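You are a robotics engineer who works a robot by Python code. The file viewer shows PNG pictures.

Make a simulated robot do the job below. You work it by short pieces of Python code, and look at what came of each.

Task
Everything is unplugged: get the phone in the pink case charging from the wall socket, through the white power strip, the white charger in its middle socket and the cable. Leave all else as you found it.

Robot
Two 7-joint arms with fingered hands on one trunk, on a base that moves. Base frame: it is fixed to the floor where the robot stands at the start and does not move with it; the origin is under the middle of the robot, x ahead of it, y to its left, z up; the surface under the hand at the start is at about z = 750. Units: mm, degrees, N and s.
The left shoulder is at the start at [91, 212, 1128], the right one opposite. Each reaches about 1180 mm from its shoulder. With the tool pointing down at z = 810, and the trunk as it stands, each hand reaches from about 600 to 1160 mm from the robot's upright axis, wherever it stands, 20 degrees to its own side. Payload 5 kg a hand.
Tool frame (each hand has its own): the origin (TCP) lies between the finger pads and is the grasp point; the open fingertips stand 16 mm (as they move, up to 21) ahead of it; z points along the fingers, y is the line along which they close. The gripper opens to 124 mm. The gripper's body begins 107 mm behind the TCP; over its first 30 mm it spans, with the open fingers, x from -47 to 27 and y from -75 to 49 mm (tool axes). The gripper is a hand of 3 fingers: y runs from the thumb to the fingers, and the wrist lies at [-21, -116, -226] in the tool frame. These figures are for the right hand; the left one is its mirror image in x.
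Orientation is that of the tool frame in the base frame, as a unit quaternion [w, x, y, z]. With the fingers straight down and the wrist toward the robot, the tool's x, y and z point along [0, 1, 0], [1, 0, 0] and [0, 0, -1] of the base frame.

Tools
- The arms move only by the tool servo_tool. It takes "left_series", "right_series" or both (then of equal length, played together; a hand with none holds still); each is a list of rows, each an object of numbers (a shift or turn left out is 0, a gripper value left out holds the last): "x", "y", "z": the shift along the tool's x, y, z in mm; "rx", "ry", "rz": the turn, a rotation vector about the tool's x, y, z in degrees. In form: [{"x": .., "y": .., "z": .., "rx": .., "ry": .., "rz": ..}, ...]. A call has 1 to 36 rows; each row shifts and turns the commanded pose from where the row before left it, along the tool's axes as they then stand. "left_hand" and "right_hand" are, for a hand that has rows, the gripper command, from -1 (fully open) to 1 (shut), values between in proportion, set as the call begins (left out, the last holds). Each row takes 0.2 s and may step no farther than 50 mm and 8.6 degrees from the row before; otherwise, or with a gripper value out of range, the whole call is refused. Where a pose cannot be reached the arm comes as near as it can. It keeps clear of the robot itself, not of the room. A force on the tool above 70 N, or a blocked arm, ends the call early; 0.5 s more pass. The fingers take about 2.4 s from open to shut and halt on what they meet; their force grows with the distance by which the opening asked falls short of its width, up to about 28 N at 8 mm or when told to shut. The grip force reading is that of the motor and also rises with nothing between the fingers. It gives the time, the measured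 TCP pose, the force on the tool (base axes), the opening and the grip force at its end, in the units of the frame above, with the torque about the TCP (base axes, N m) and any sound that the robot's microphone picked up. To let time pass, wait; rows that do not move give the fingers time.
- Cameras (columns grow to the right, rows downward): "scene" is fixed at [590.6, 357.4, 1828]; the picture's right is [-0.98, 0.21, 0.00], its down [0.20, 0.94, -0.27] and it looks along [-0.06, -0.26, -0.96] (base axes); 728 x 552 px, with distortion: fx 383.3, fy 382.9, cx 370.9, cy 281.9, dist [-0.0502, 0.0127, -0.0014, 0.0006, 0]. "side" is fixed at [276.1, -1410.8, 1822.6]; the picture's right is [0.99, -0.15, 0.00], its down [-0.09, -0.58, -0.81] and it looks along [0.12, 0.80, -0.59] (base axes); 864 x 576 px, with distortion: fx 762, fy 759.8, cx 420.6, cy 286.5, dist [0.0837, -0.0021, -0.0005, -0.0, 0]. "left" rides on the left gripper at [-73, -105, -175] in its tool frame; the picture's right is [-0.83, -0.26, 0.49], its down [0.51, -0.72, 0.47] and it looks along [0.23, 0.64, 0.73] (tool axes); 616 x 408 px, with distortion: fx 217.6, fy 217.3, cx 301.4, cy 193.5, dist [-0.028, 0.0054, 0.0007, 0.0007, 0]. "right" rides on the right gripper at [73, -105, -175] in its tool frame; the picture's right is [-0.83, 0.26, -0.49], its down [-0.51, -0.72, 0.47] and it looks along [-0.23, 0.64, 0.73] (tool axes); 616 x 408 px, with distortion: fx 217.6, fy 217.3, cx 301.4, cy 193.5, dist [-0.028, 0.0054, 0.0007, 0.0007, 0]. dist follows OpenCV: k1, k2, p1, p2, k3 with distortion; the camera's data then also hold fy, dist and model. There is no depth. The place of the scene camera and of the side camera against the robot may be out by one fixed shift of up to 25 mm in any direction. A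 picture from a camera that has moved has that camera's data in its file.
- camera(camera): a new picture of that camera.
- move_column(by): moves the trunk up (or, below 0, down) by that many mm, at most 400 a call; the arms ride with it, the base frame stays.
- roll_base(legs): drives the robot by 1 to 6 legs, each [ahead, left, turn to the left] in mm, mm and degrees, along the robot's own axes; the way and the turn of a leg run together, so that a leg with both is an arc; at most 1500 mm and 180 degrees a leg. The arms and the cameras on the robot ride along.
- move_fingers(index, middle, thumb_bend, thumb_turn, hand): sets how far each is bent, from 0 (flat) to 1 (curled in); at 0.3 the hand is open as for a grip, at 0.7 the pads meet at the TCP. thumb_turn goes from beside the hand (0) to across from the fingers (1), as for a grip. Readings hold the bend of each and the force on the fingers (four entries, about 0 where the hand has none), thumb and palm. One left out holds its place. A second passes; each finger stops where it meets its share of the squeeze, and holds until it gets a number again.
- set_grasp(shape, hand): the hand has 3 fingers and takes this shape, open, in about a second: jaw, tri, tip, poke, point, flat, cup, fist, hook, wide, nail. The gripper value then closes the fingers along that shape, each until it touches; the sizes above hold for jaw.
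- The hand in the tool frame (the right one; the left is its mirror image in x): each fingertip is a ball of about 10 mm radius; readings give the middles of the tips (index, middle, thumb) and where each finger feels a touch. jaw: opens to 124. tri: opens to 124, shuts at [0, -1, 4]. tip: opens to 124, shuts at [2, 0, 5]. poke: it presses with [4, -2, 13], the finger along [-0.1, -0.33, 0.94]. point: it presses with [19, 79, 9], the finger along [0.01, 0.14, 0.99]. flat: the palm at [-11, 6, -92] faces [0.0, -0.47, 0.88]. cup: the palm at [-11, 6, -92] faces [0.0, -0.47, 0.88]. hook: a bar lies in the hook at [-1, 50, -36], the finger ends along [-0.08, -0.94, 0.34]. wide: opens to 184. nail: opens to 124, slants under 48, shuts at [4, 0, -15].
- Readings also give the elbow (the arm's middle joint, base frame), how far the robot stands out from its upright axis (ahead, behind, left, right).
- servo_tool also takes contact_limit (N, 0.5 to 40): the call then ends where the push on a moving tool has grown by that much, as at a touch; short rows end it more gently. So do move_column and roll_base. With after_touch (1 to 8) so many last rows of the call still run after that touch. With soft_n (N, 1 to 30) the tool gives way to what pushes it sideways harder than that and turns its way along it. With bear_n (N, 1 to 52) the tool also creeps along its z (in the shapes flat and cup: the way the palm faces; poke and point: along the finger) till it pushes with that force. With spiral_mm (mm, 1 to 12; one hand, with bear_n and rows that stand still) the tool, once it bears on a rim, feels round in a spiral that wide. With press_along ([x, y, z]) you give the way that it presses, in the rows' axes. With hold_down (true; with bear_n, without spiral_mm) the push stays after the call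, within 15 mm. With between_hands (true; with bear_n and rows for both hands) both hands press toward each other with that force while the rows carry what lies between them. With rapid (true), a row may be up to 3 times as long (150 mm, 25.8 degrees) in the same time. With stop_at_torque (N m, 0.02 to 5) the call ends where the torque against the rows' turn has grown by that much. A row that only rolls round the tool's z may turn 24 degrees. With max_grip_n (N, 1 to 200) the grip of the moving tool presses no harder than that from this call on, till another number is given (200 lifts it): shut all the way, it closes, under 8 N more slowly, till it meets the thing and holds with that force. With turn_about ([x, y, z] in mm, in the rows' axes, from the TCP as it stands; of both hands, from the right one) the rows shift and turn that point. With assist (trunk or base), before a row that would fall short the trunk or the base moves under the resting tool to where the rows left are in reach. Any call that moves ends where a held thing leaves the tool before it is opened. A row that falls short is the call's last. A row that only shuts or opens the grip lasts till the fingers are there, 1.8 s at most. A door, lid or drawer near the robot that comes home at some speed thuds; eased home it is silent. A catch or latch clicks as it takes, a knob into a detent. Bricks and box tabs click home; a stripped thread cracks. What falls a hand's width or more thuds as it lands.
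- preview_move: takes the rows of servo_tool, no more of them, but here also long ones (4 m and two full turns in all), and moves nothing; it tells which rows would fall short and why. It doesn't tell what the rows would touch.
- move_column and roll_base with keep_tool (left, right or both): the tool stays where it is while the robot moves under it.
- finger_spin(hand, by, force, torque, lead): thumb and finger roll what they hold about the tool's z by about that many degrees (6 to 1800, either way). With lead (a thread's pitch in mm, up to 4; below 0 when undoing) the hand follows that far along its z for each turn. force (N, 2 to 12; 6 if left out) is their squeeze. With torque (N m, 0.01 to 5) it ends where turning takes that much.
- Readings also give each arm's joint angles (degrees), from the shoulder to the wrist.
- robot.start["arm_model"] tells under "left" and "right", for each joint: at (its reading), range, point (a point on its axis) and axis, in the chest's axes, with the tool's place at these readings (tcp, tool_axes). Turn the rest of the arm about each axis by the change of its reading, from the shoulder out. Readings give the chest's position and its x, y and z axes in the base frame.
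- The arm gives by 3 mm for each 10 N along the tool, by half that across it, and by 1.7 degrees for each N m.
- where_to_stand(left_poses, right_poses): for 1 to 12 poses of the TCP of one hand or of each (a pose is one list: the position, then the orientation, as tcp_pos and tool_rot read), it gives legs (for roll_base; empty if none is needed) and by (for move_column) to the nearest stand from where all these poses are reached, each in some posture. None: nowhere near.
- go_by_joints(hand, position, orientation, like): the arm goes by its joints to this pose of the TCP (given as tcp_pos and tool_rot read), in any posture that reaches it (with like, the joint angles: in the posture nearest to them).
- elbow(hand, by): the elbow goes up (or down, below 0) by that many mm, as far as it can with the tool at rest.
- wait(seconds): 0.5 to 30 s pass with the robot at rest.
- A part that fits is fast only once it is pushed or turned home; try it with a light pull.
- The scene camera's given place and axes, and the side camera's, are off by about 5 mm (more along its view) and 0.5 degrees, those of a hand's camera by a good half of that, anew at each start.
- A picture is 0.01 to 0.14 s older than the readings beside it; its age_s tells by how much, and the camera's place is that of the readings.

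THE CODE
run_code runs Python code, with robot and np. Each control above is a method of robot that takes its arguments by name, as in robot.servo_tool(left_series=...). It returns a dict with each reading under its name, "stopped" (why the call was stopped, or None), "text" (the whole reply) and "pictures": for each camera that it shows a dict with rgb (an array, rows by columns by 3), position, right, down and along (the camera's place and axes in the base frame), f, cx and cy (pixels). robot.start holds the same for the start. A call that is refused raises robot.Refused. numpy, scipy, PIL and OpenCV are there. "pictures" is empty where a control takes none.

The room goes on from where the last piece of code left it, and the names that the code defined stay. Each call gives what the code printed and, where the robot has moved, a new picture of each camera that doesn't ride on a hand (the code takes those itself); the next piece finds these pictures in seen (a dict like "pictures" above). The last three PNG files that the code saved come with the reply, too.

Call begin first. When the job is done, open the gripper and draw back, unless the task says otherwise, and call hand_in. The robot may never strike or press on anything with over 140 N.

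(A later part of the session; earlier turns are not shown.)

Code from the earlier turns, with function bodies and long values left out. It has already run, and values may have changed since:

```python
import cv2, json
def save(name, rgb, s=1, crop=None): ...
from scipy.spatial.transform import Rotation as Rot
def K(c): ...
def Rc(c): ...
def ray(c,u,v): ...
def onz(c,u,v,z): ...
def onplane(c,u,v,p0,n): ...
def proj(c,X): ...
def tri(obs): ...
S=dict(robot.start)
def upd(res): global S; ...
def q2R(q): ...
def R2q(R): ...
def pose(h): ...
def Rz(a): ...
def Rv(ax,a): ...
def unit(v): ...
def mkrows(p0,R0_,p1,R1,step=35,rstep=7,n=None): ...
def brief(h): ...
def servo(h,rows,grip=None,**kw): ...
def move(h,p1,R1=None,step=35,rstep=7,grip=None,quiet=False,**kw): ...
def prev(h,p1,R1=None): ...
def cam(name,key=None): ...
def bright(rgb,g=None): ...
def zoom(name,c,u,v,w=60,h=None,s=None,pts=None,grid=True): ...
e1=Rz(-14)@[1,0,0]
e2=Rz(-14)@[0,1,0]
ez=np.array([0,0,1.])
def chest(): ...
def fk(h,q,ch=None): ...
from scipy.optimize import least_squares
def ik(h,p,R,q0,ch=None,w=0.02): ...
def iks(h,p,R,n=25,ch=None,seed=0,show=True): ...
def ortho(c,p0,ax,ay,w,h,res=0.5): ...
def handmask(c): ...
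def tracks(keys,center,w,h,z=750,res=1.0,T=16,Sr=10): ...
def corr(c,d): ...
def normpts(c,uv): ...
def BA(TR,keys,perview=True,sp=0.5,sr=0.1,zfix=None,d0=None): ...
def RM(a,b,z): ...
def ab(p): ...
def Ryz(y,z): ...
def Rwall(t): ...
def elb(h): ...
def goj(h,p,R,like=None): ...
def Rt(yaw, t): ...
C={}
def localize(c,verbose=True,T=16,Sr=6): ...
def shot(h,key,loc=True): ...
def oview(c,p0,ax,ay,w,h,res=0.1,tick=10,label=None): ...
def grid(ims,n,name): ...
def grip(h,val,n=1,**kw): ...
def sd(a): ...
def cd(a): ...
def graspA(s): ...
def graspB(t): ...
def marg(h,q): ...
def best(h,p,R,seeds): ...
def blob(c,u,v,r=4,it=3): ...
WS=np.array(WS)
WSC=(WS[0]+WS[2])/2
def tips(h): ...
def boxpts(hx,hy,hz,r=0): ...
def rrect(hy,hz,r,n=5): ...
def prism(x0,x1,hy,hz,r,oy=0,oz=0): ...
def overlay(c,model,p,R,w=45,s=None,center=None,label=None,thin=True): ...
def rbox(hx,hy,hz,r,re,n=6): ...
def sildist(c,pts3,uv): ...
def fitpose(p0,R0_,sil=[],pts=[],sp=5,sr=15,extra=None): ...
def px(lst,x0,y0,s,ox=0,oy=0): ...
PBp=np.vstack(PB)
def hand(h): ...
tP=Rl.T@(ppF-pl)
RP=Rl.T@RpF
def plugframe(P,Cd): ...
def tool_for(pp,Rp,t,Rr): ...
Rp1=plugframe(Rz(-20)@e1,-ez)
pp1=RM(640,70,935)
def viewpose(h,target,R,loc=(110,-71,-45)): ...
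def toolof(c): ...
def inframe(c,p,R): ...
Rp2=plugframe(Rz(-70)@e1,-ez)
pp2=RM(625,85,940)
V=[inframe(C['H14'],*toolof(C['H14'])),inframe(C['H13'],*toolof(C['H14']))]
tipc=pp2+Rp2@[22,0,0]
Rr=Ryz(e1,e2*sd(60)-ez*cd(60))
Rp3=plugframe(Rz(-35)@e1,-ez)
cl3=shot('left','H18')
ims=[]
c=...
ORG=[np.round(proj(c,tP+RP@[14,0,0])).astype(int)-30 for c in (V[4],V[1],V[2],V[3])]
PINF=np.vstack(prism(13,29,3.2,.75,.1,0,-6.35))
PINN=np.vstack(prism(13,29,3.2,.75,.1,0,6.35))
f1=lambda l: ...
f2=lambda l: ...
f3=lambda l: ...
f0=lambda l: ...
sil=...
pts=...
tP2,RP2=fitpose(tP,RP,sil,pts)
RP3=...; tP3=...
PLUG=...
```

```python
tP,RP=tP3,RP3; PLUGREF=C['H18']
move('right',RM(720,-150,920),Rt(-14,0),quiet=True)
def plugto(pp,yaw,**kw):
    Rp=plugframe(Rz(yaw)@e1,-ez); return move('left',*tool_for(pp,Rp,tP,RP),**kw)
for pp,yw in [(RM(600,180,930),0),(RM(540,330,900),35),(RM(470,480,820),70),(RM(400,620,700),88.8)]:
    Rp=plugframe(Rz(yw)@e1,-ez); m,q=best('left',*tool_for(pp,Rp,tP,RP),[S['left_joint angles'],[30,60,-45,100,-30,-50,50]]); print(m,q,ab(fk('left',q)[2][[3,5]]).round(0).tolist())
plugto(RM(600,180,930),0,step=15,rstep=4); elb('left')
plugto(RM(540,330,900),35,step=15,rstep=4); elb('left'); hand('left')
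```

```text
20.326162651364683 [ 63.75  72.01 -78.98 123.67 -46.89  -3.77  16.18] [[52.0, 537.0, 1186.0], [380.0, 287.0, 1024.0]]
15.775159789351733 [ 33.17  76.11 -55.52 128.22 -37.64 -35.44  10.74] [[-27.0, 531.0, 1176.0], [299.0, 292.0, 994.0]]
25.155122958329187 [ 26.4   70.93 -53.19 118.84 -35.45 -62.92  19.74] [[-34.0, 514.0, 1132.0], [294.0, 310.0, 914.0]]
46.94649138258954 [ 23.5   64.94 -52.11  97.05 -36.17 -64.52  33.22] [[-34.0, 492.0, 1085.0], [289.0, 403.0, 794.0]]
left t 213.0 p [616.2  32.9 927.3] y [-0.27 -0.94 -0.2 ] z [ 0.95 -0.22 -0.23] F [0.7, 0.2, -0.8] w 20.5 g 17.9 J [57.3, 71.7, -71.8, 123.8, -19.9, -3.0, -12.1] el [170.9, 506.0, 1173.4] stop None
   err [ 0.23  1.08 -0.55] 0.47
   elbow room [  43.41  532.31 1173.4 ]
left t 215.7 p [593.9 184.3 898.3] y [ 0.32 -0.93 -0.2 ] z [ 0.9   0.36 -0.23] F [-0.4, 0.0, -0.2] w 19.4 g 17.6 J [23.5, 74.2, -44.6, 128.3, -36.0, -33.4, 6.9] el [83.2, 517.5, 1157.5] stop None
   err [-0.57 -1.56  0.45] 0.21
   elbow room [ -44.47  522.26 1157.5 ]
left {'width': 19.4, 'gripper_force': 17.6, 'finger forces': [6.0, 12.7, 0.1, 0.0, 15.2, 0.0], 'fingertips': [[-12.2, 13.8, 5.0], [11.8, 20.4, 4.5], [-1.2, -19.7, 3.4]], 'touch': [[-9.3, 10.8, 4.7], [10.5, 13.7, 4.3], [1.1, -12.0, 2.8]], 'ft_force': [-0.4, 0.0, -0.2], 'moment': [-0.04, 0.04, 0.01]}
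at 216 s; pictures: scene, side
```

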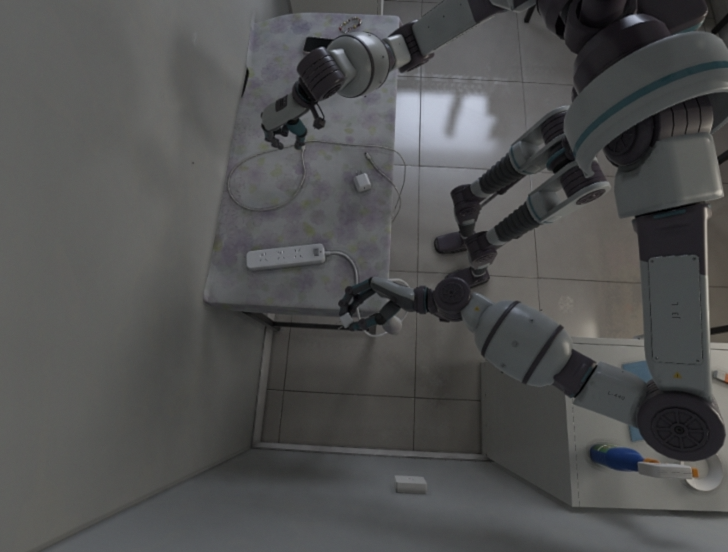

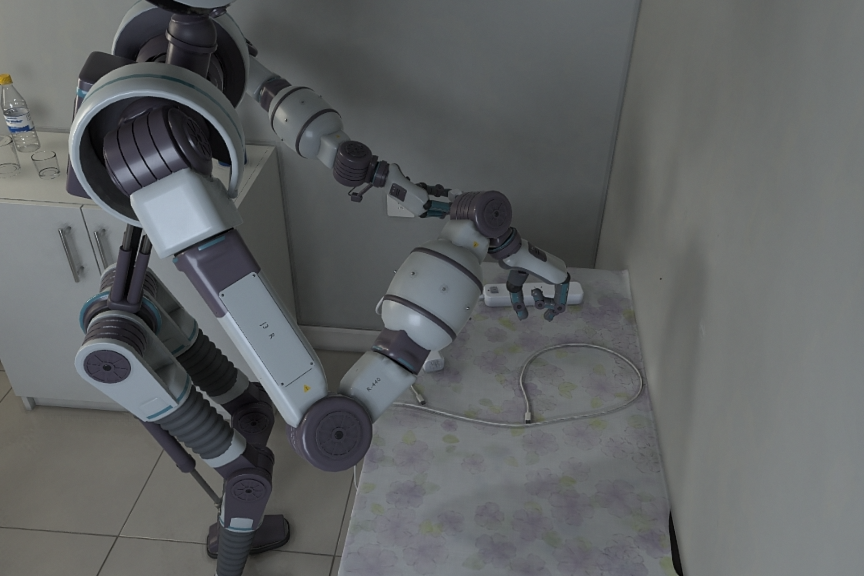

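```python
plugto(RM(470,480,820),70,step=15,rstep=4); elb('left')
plugto(RM(400,620,700),88.8,step=15,rstep=4); elb('left')
WN=Rz(88.8)@e1; RpW=plugframe(WN,-ez)
plugto(WSC-WN*(29+40)+[0,0,25],88.8,step=15,rstep=4); elb('left'); hand('left')
c=shot('left','W7',False); save('l.png',c['rgb'],2)
grid([overlay(inframe(k,*toolof(k)),PLUG,tP,RP,30,10) for k in (PLUGREF,c)],2,'z1.png')
```

```text
left t 218.7 p [567.5 344.9 819.6] y [ 0.79 -0.58 -0.2 ] z [ 0.54  0.81 -0.23] F [0.4, -0.8, 0.3] w 19.9 g 18.0 J [15.7, 67.6, -39.8, 118.8, -36.2, -59.6, 14.8] el [63.8, 499.4, 1104.5] stop None
   err [0.85 1.24 1.75] 0.31
   elbow room [ -58.91  500.   1104.5 ]
left t 222.0 p [534.5 494.8 696.1] y [ 0.93 -0.3  -0.2 ] z [ 0.25  0.94 -0.24] F [-0.1, 0.3, -1.1] w 20.3 g 17.8 J [13.6, 60.5, -37.4, 96.9, -38.9, -59.9, 27.4] el [49.8, 469.1, 1054.1] stop None
   err [-1.09 -0.31 -1.75] 0.42
   elbow room [ -65.16  467.21 1054.1 ]
left t 223.8 p [506.1 553.6 642.7] y [ 0.94 -0.29 -0.2 ] z [ 0.24  0.94 -0.23] F [0.7, -0.7, -0.7] w 20.0 g 18.0 J [11.7, 59.5, -38.0, 87.0, -45.8, -54.5, 37.3] el [39.6, 461.9, 1047.8] stop None
   err [1.63 0.07 0.35] 0.28
   elbow room [ -73.32  457.76 1047.8 ]
left {'width': 20.0, 'gripper_force': 18.0, 'finger forces': [5.1, 13.0, 0.1, 0.0, 15.6, 0.1], 'fingertips': [[-12.6, 13.7, 3.8], [12.8, 21.6, 4.5], [0.7, -20.0, 3.3]], 'touch': [[-8.7, 10.0, 6.4], [11.6, 13.9, 3.6], [1.6, -12.8, 2.7]], 'ft_force': [0.7, -0.7, -0.7], 'moment': [-0.08, -0.03, 0.07]}
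at 224 s; pictures: scene, side, l.png, z1.png
```

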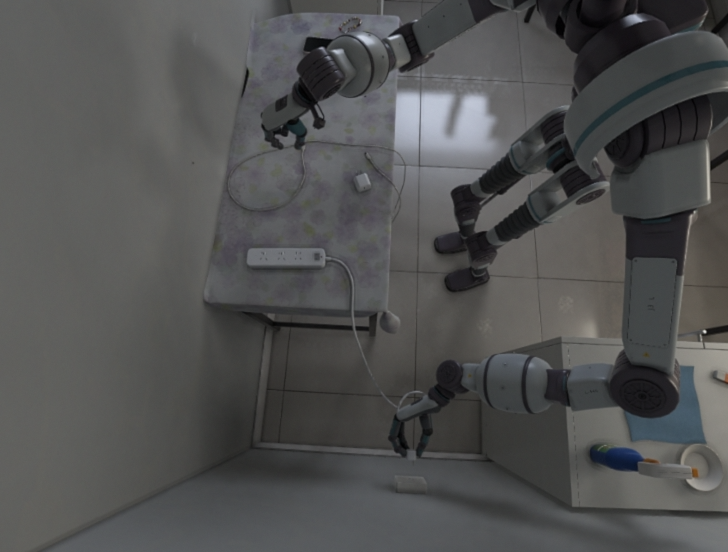

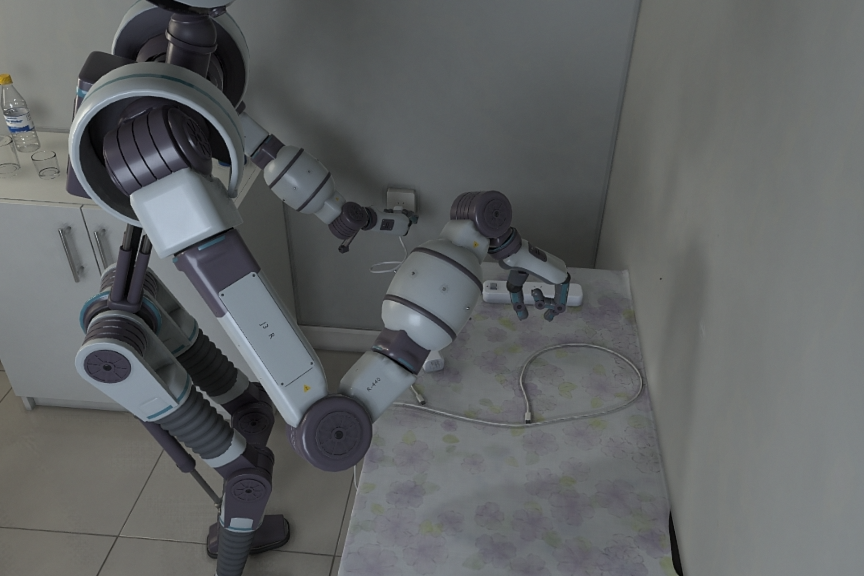

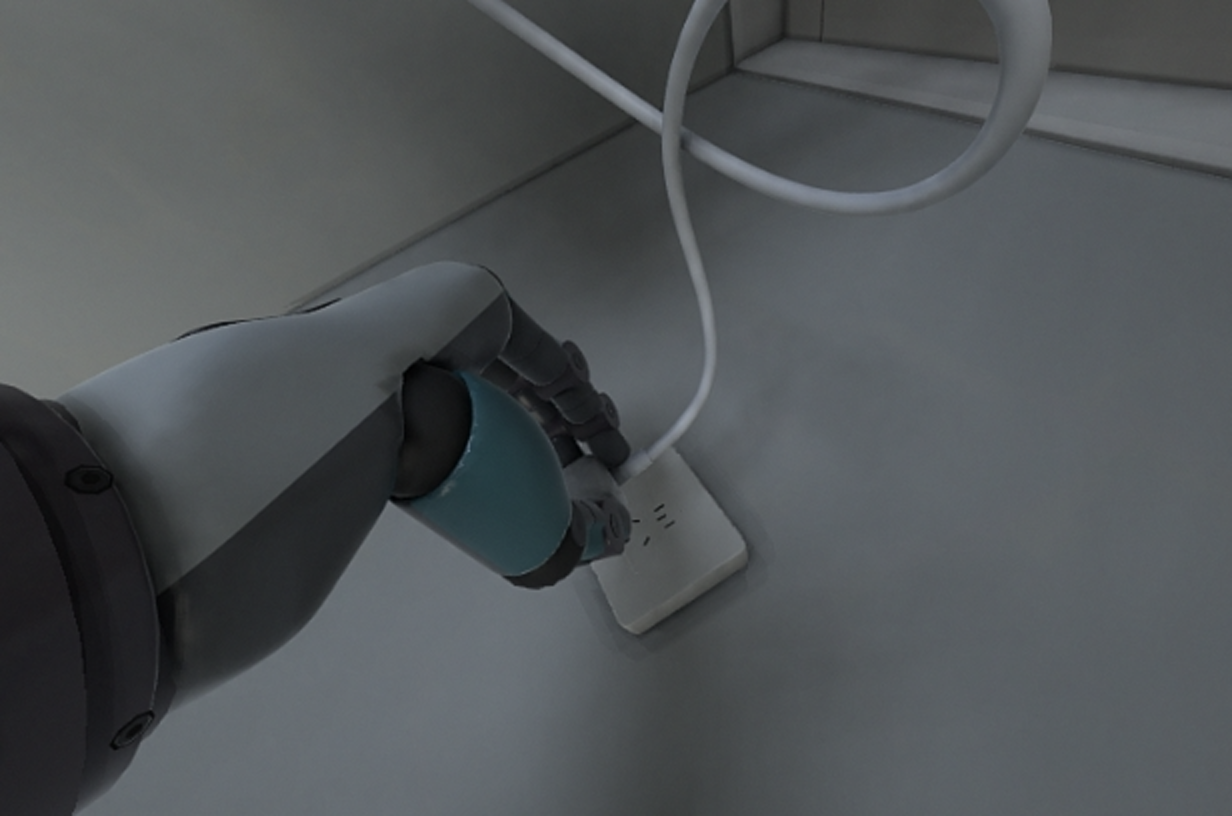

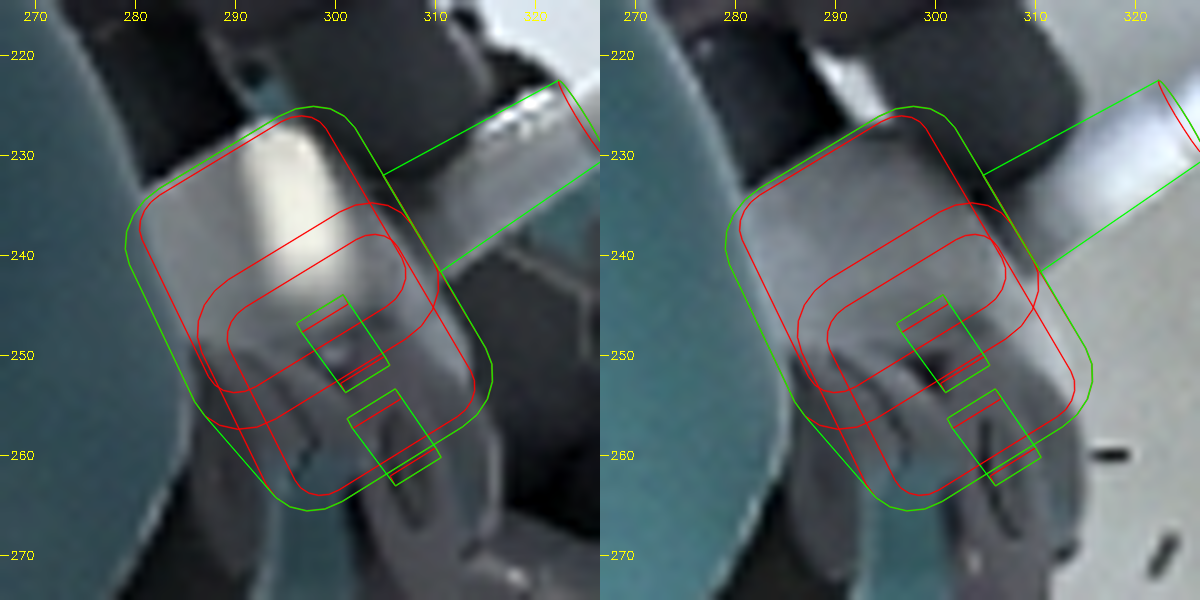

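```python
def refit_trans(c,X,uv,sp=0.7):
    def f(d):
        c2=dict(c); c2['position']=c['position']+d
        return np.r_[((proj(c2,X)-uv)/0.15).ravel(),d/sp]
    s=least_squares(f,np.zeros(3)); c2=dict(c); c2['position']=c['position']+s.x
    print('cam shift',s.x,'res',(proj(c2,X)-uv).ravel()); return c2
def relmove(h,dp_world,Rt_now,Rgoal=None,n=None,step=5,**kw):
    rows=mkrows(np.zeros(3),Rt_now,np.array(dp_world,float),Rt_now if Rgoal is None else Rgoal,step,2,n)
    return servo(h,rows,**kw)
def wall_state(key,slots=True):
    c=shot('left',key,False)
    if slots:
        X=WS[:3]; uv=np.array([blob(c,*q) for q in proj(c,X)]); c=refit_trans(c,X,uv); C[key]=c
    p,R=toolof(c); tip=p+R@(tP+RP@[29,0,0]); Rp=R@RP
    print('tip rel socket (P,up,U)',(tip-WSC)@RpW,'ang',np.degrees(Rot.from_matrix(RpW.T@Rp).as_rotvec()))
    return c,p,R,tip
c,p,R,tip=wall_state('W7')
pg,Rg=tool_for(WSC-WN*(29+25)+[0,0,15],RpW,tP,RP)
relmove('left',pg-p,R,Rg)
c,p,R,tip=wall_state('W8')
u,v=proj(c,WSC); zoom('z1.png',c,u,v,40,pts=proj(c,WS))
```

```text
cam shift [-0.49  0.34 -0.47] res [ 0.08 -0.05  0.01 -0.04 -0.05  0.1 ]
tip rel socket (P,up,U) [-40.5   25.54  -0.34] ang [-0.01  0.26  0.08]
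cam shift [-0.67  0.53 -0.52] res [ 0.03  0.07 -0.14 -0.05  0.15  0.01]
tip rel socket (P,up,U) [-24.78  14.56  -1.02] ang [0.19 0.28 0.12]
z1.png origin 281 217 scale 12
at 225 s; pictures: scene, side, z1.png
```

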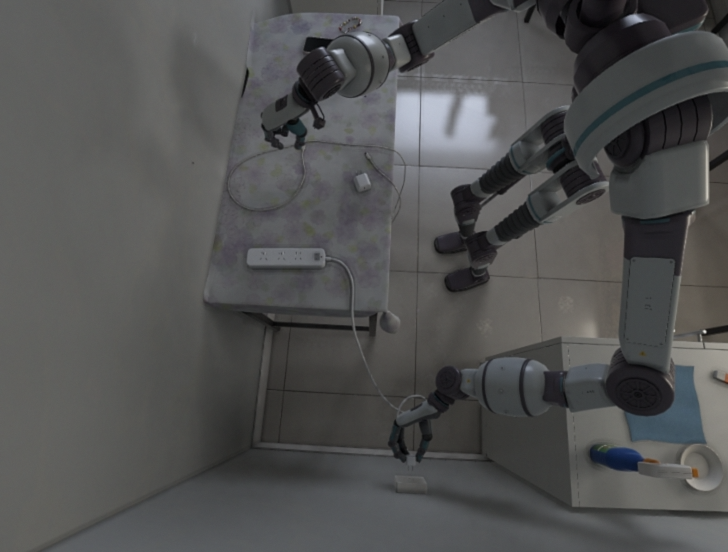

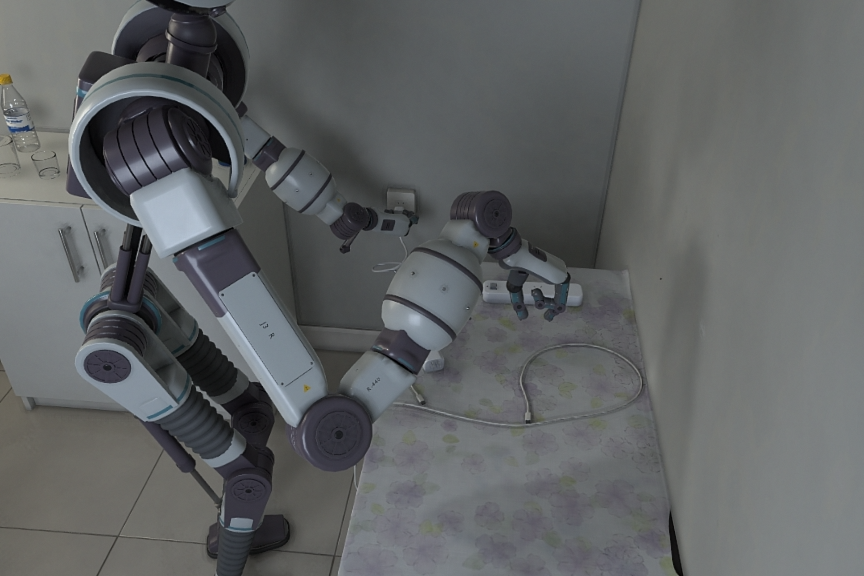

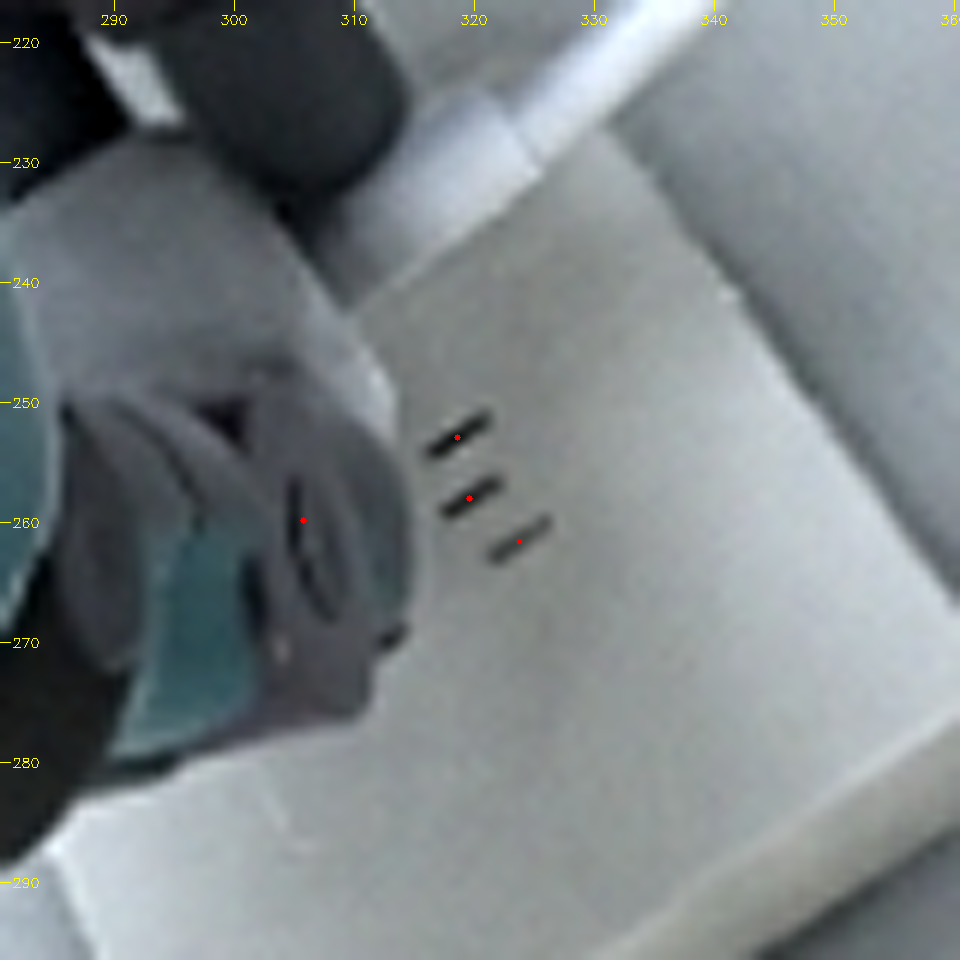

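```python
WU=RpW[:,2]
def plate_prof(c):
    # bottom edge and left edge profiles on the plate plane
    im=ortho(c,WSC-31*ez-22*WU,WU,-ez,24,16,0.1)[0].astype(float).mean(2); pb=im.mean(1)
    im=ortho(c,WSC-8*ez-43*WU,WU,-ez,16,24,0.1)[0].astype(float).mean(2); pl=im.mean(0)
    def edge(pf):
        g=np.abs(np.gradient(cv2.GaussianBlur(pf[:,None],(0,0),4)[:,0])); i=np.argmax(g[20:-20])+20; return (i+.5)*0.1-8
    return -(edge(pb))-31, edge(pl)-43
for k in ['W7','W8']: print(k,plate_prof(C[k]))
EREF=np.mean([plate_prof(C[k]) for k in ['W7','W8']],0)
def wall_edges(key):
    c=shot('left',key,False); c['position']=c['position']+[-0.6,0.4,-0.5]
    e=np.array(plate_prof(c))-EREF; c['position']=c['position']-e[0]*ez-e[1]*WU
    p,R=toolof(c); tip=p+R@(tP+RP@[29,0,0]); Rp=R@RP
    print('edge corr',e,'tip rel socket (P,up,U)',(tip-WSC)@RpW,'ang',np.degrees(Rot.from_matrix(RpW.T@Rp).as_rotvec()),'F',np.array(S['left_ft_force'])@RpW)
    C[key]=c
    return c,p,R,tip
pg,Rg=tool_for(WSC-WN*(29+4),RpW,tP,RP)
relmove('left',pg-p,R,Rg)
c,p,R,tip=wall_edges('W9')
u,v=proj(c,WSC); zoom('z1.png',c,u,v,60,pts=proj(c,WS))
```

```text
W7 (np.float64(-31.25), np.float64(-48.95))
W8 (np.float64(-31.15), np.float64(-48.95))
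edge corr [-0.55  1.7 ] tip rel socket (P,up,U) [-3.92  0.62 -0.93] ang [-0.04 -0.27 -0.  ] F [-0.53 -1.1   0.35]
z1.png origin 247 197 scale 8
at 227 s; pictures: scene, side, z1.png
```

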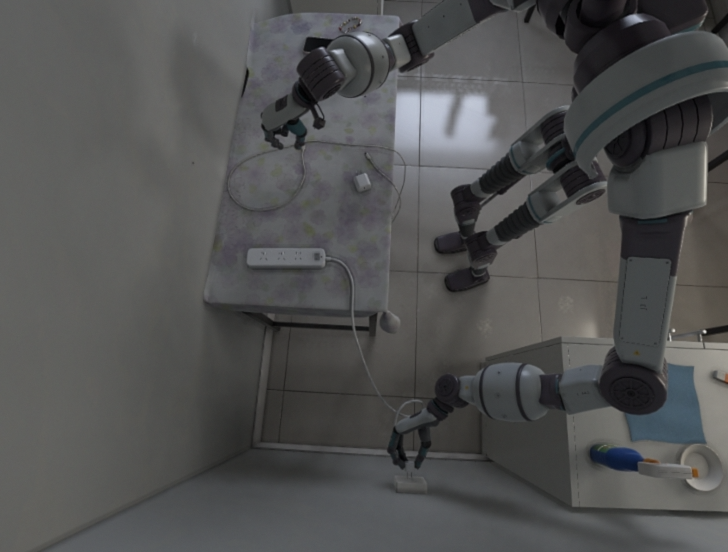

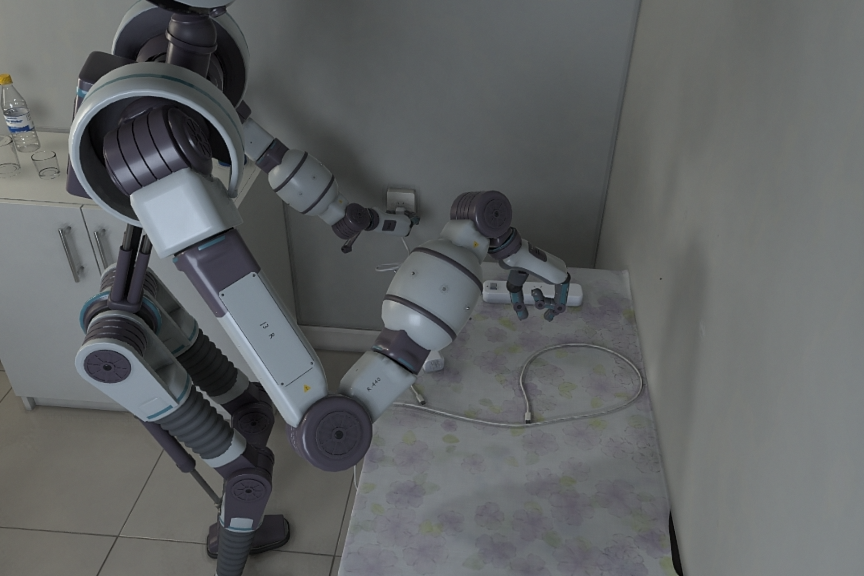

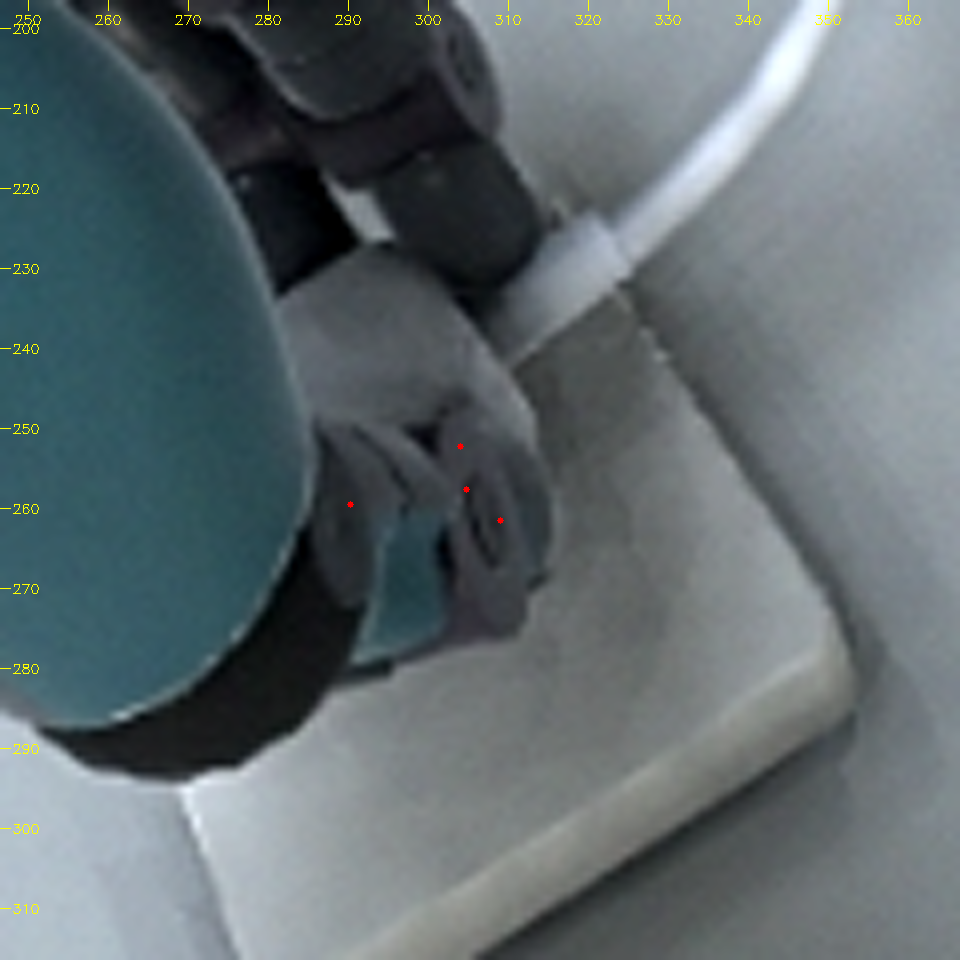

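```python
def plate_prof(c):
    im=ortho(c,WSC-31*ez-22*WU,WU,-ez,24,16,0.1)[0].astype(float).mean(2); pb=im.mean(1)
    im=ortho(c,WSC-0*ez-43*WU,WU,-ez,16,36,0.1)[0].astype(float).mean(2); pl=im.mean(0)
    def edge(pf):
        g=np.abs(np.gradient(cv2.GaussianBlur(pf[:,None],(0,0),4)[:,0])); i=np.argmax(g[58:-58])+58; return (i+.5)*0.1-8
    return -(edge(pb))-31, edge(pl)-43
for k in ['W7','W8']: print(k,plate_prof(C[k]))
EREF=np.mean([plate_prof(C[k]) for k in ['W7','W8']],0)
c,p,R,tip=wall_edges('W9')
d=(tip-WSC)@RpW
relmove('left',-RpW@[0,d[1],d[2]],R)
c,p,R,tip=wall_edges('W10')
```

```text
W7 (np.float64(-31.25), np.float64(-42.95))
W8 (np.float64(-31.15), np.float64(-43.65))
edge corr [-0.55  0.95] tip rel socket (P,up,U) [-3.92  0.62 -0.18] ang [-0.04 -0.27 -0.  ] F [-0.53 -1.1   0.35]
edge corr [-0.55  0.85] tip rel socket (P,up,U) [-4.05  0.69 -0.42] ang [-0.02 -0.28 -0.03] F [-0.09 -0.2   0.44]
at 227 s; pictures: scene, side
```

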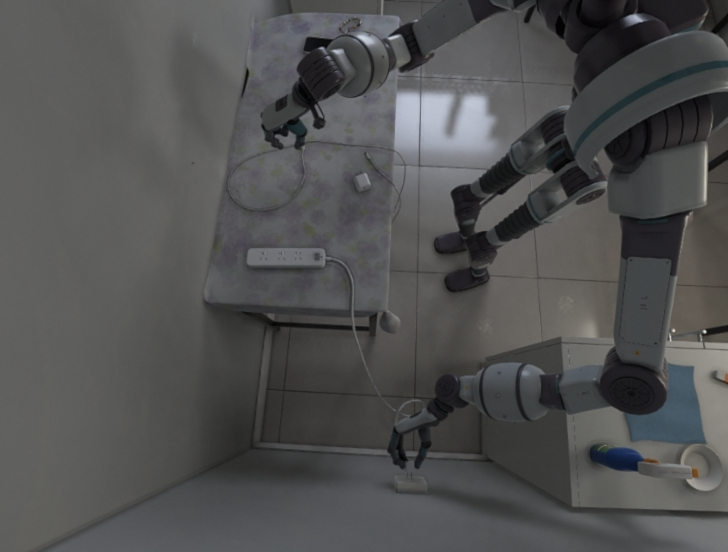

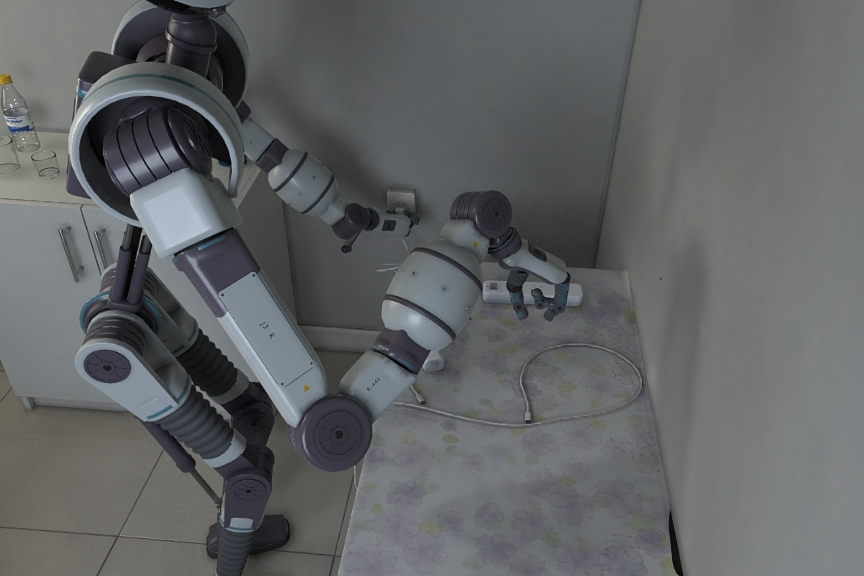

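```python
def wlog():
    upd(robot.wait(seconds=0.5))
    c=shot('left','tmp',False); c['position']=c['position']+[-0.6,0.4,-0.5]
    p,R=toolof(c); tip=p+R@(tP+RP@[29,0,0])
    F=np.array(S['left_ft_force'])@RpW
    print('tip',(tip-WSC)@RpW,'F',F,'M',np.array(S['left_moment'])@RpW,'w',S['left_width'],S['stopped'])
    return F,R,c
relmove('left',RpW@[2,-0.3,0],R); F,R,c=wlog()
for i in range(6):
    res=relmove('left',RpW@[1.2,0,0],R,contact_limit=10); F,R,c=wlog()
    if F[0]<-7: break
grid([overlay(inframe(k,*toolof(k)),PLUG,tP,RP,30,10) for k in (C['W9'],c)],2,'z1.png')
```

```text
tip [-4.12 -1.23  2.28] F [-0.33 -0.4   0.3 ] M [-0.04  0.03 -0.06] w 20.1 None
tip [-1.38 -0.96  0.77] F [-0.82  0.    0.43] M [-0.06 -0.01 -0.04] w 20.1 None
tip [-1.05 -1.09  0.78] F [-3.85  0.    0.32] M [-0.06  0.   -0.09] w 20.3 None
tip [-0.83 -1.45 -0.06] F [-5.84 -0.6  -0.9 ] M [-0.05 -0.04 -0.08] w 20.4 None
tip [-0.83 -1.54 -0.05] F [-5.39 -0.9   0.01] M [-0.04 -0.04 -0.05] w 20.4 None
tip [-1.31 -0.44  0.99] F [-9.92 -0.8   0.1 ] M [-0.02 -0.05 -0.03] w 21.0 None
at 234 s; pictures: scene, side, z1.png
```

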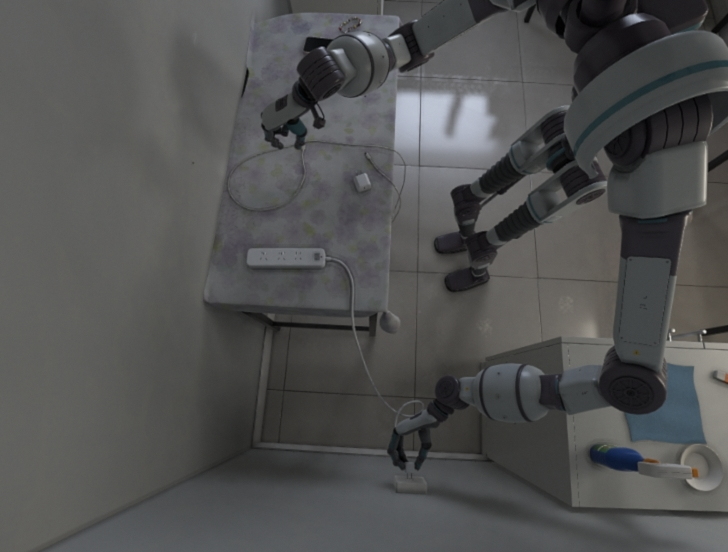

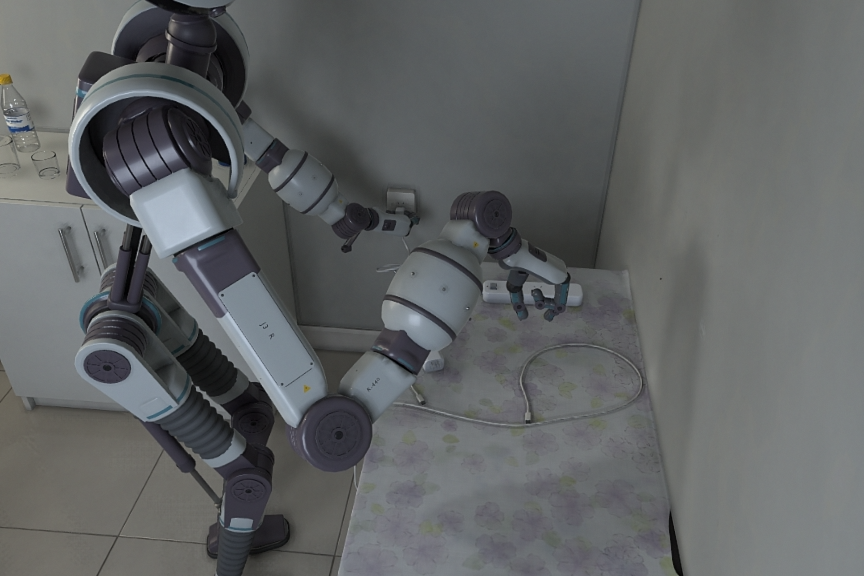

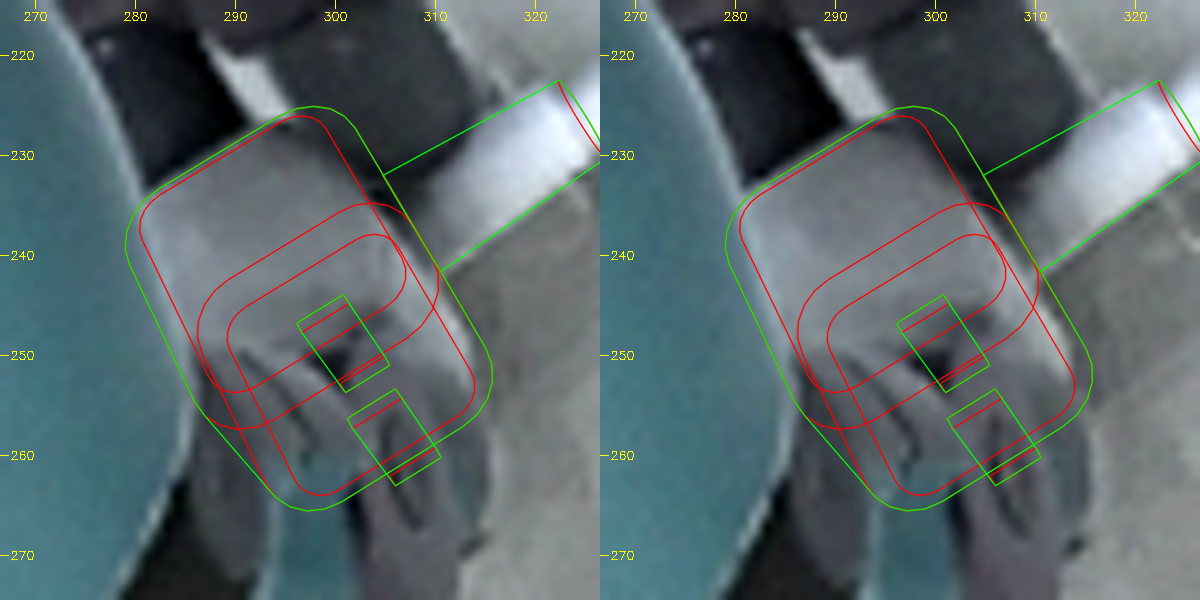

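```python
c,p,R,tip=wall_edges('W11')
PA=[float(v) for v in RP[:,0]]
res=servo('left',[{'x':0.0}]*4,bear_n=16,spiral_mm=3,press_along=PA)
print(res['stopped']); print({k:v for k,v in res.items() if k not in S or k in('stopped',) or not (k.startswith('left_') or k.startswith('right_') or k in ('text','pictures'))})
F,R,c=wlog(); hand('left')
grid([overlay(inframe(k,*toolof(k)),PLUG,tP,RP,30,10) for k in (C['W9'],c)],2,'z1.png')
```

```text
edge corr [0.55 1.65] tip rel socket (P,up,U) [-1.31 -0.99 -0.66] ang [ 0.01 -0.48 -0.08] F [-9.92 -0.8   0.1 ]
stopped in row 4 (left hand): it sank and bears again, or is held from two sides; the commanded pose is now the measured one
{'stopped': 'stopped in row 4 (left hand): it sank and bears again, or is held from two sides; the commanded pose is now the measured one', 'clock': 239.2, "left joints allow a turn about the tool's z of": [220.0, -130.0], 'the left tool went since the first touch': [2.2, 9.8, 0.1], 'trunk travel left (down, up)': [-499.0, 65.0], 'robot x, y, heading': [-0.4, -146.7, -0.1], 'stands out': [721.0, 260.0, 774.0, 511.0], 'chest position': [29.9, -148.4, 1317.4], 'chest axes': [[0.9413, 0.0004, -0.3375], [-0.0004, 1.0, -0.0001], [0.3375, 0.0002, 0.9413]], 'stopped in row 4 (left hand)': 'it sank and bears again, or is held from two sides; the commanded pose is now the measured one'}
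tip [ 8.88 -2.7  -0.52] F [-1.96  0.9  -0.71] M [-0.07 -0.05  0.02] w 21.5 None
left {'width': 21.5, 'gripper_force': 18.3, 'finger forces': [5.4, 13.2, 0.0, 0.0, 16.7, 0.0], 'fingertips': [[-12.1, 13.6, 3.7], [12.7, 20.0, 3.9], [-0.1, -21.0, 3.0]], 'touch': [[-9.1, 10.3, 6.0], [10.8, 13.9, 3.3], [2.0, -12.5, 3.5]], 'ft_force': [-1.2, -1.7, 0.9], 'moment': [0.0, -0.07, -0.05]}
at 240 s; pictures: scene, side, z1.png
```

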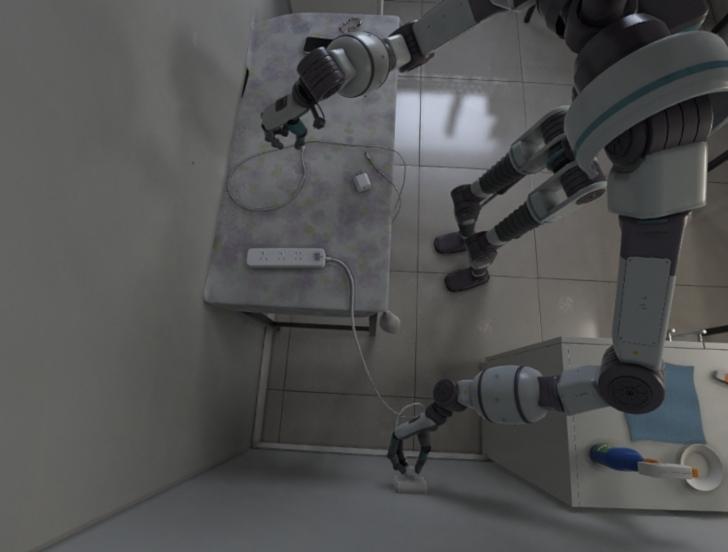

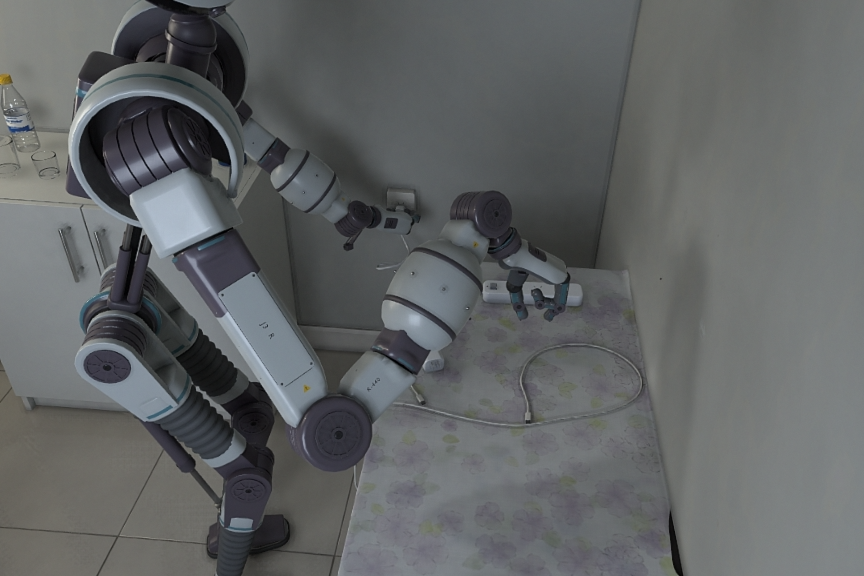

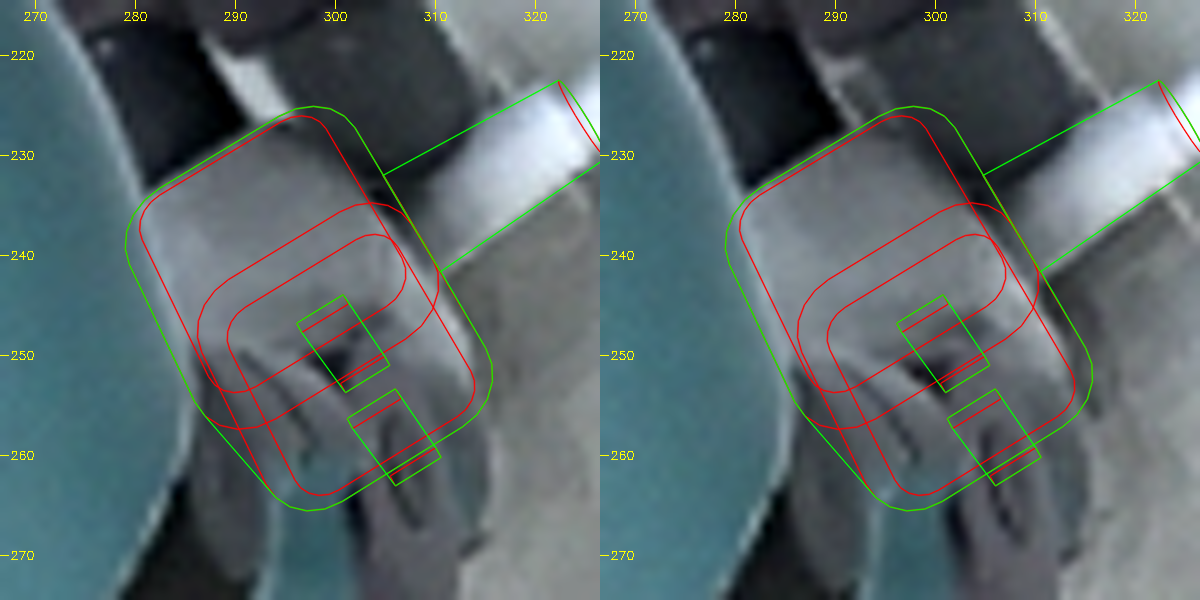

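```python
grip('left',1.0,3,max_grip_n=24)
def extra(res): print(res['stopped'],{k:v for k,v in res.items() if 'since' in k or 'sound' in k or 'hear' in k or 'mean' in k or 'microph' in k})
res=servo('left',[{'x':0.0}]*8,bear_n=25,press_along=PA); extra(res); print(res['left_ft_force'])
F,R,c=wlog(); hand('left')
grid([overlay(inframe(k,*toolof(k)),PLUG,tP,RP,30,10) for k in (C['W9'],c)],2,'z1.png')
c2=cam('scene'); zoom('z2.png',c2,410,470,40)
```

```text
None {'left_mean force': [-7.0, -18.63, 1.96], 'right_mean force': [-0.04, 0.06, 0.1]}
[-7.6, -23.7, 2.3]
tip [11.18 -4.6  -0.59] F [-23.86   2.2   -0.87] M [-0.05 -0.09  0.1 ] w 21.4 None
left {'width': 21.4, 'gripper_force': 24.2, 'finger forces': [11.9, 15.6, 0.0, 0.0, 26.0, 0.1], 'fingertips': [[-12.1, 13.6, 3.7], [12.2, 19.6, 3.0], [-0.7, -19.9, 3.6]], 'touch': [[-10.3, 9.7, 5.4], [11.9, 14.0, 3.9], [-0.4, -12.9, 2.4]], 'ft_force': [-7.1, -22.8, 2.2], 'moment': [0.08, -0.07, -0.09]}
z2.png origin 370 430 scale 12
at 243 s; pictures: scene, side, z1.png, z2.png
```

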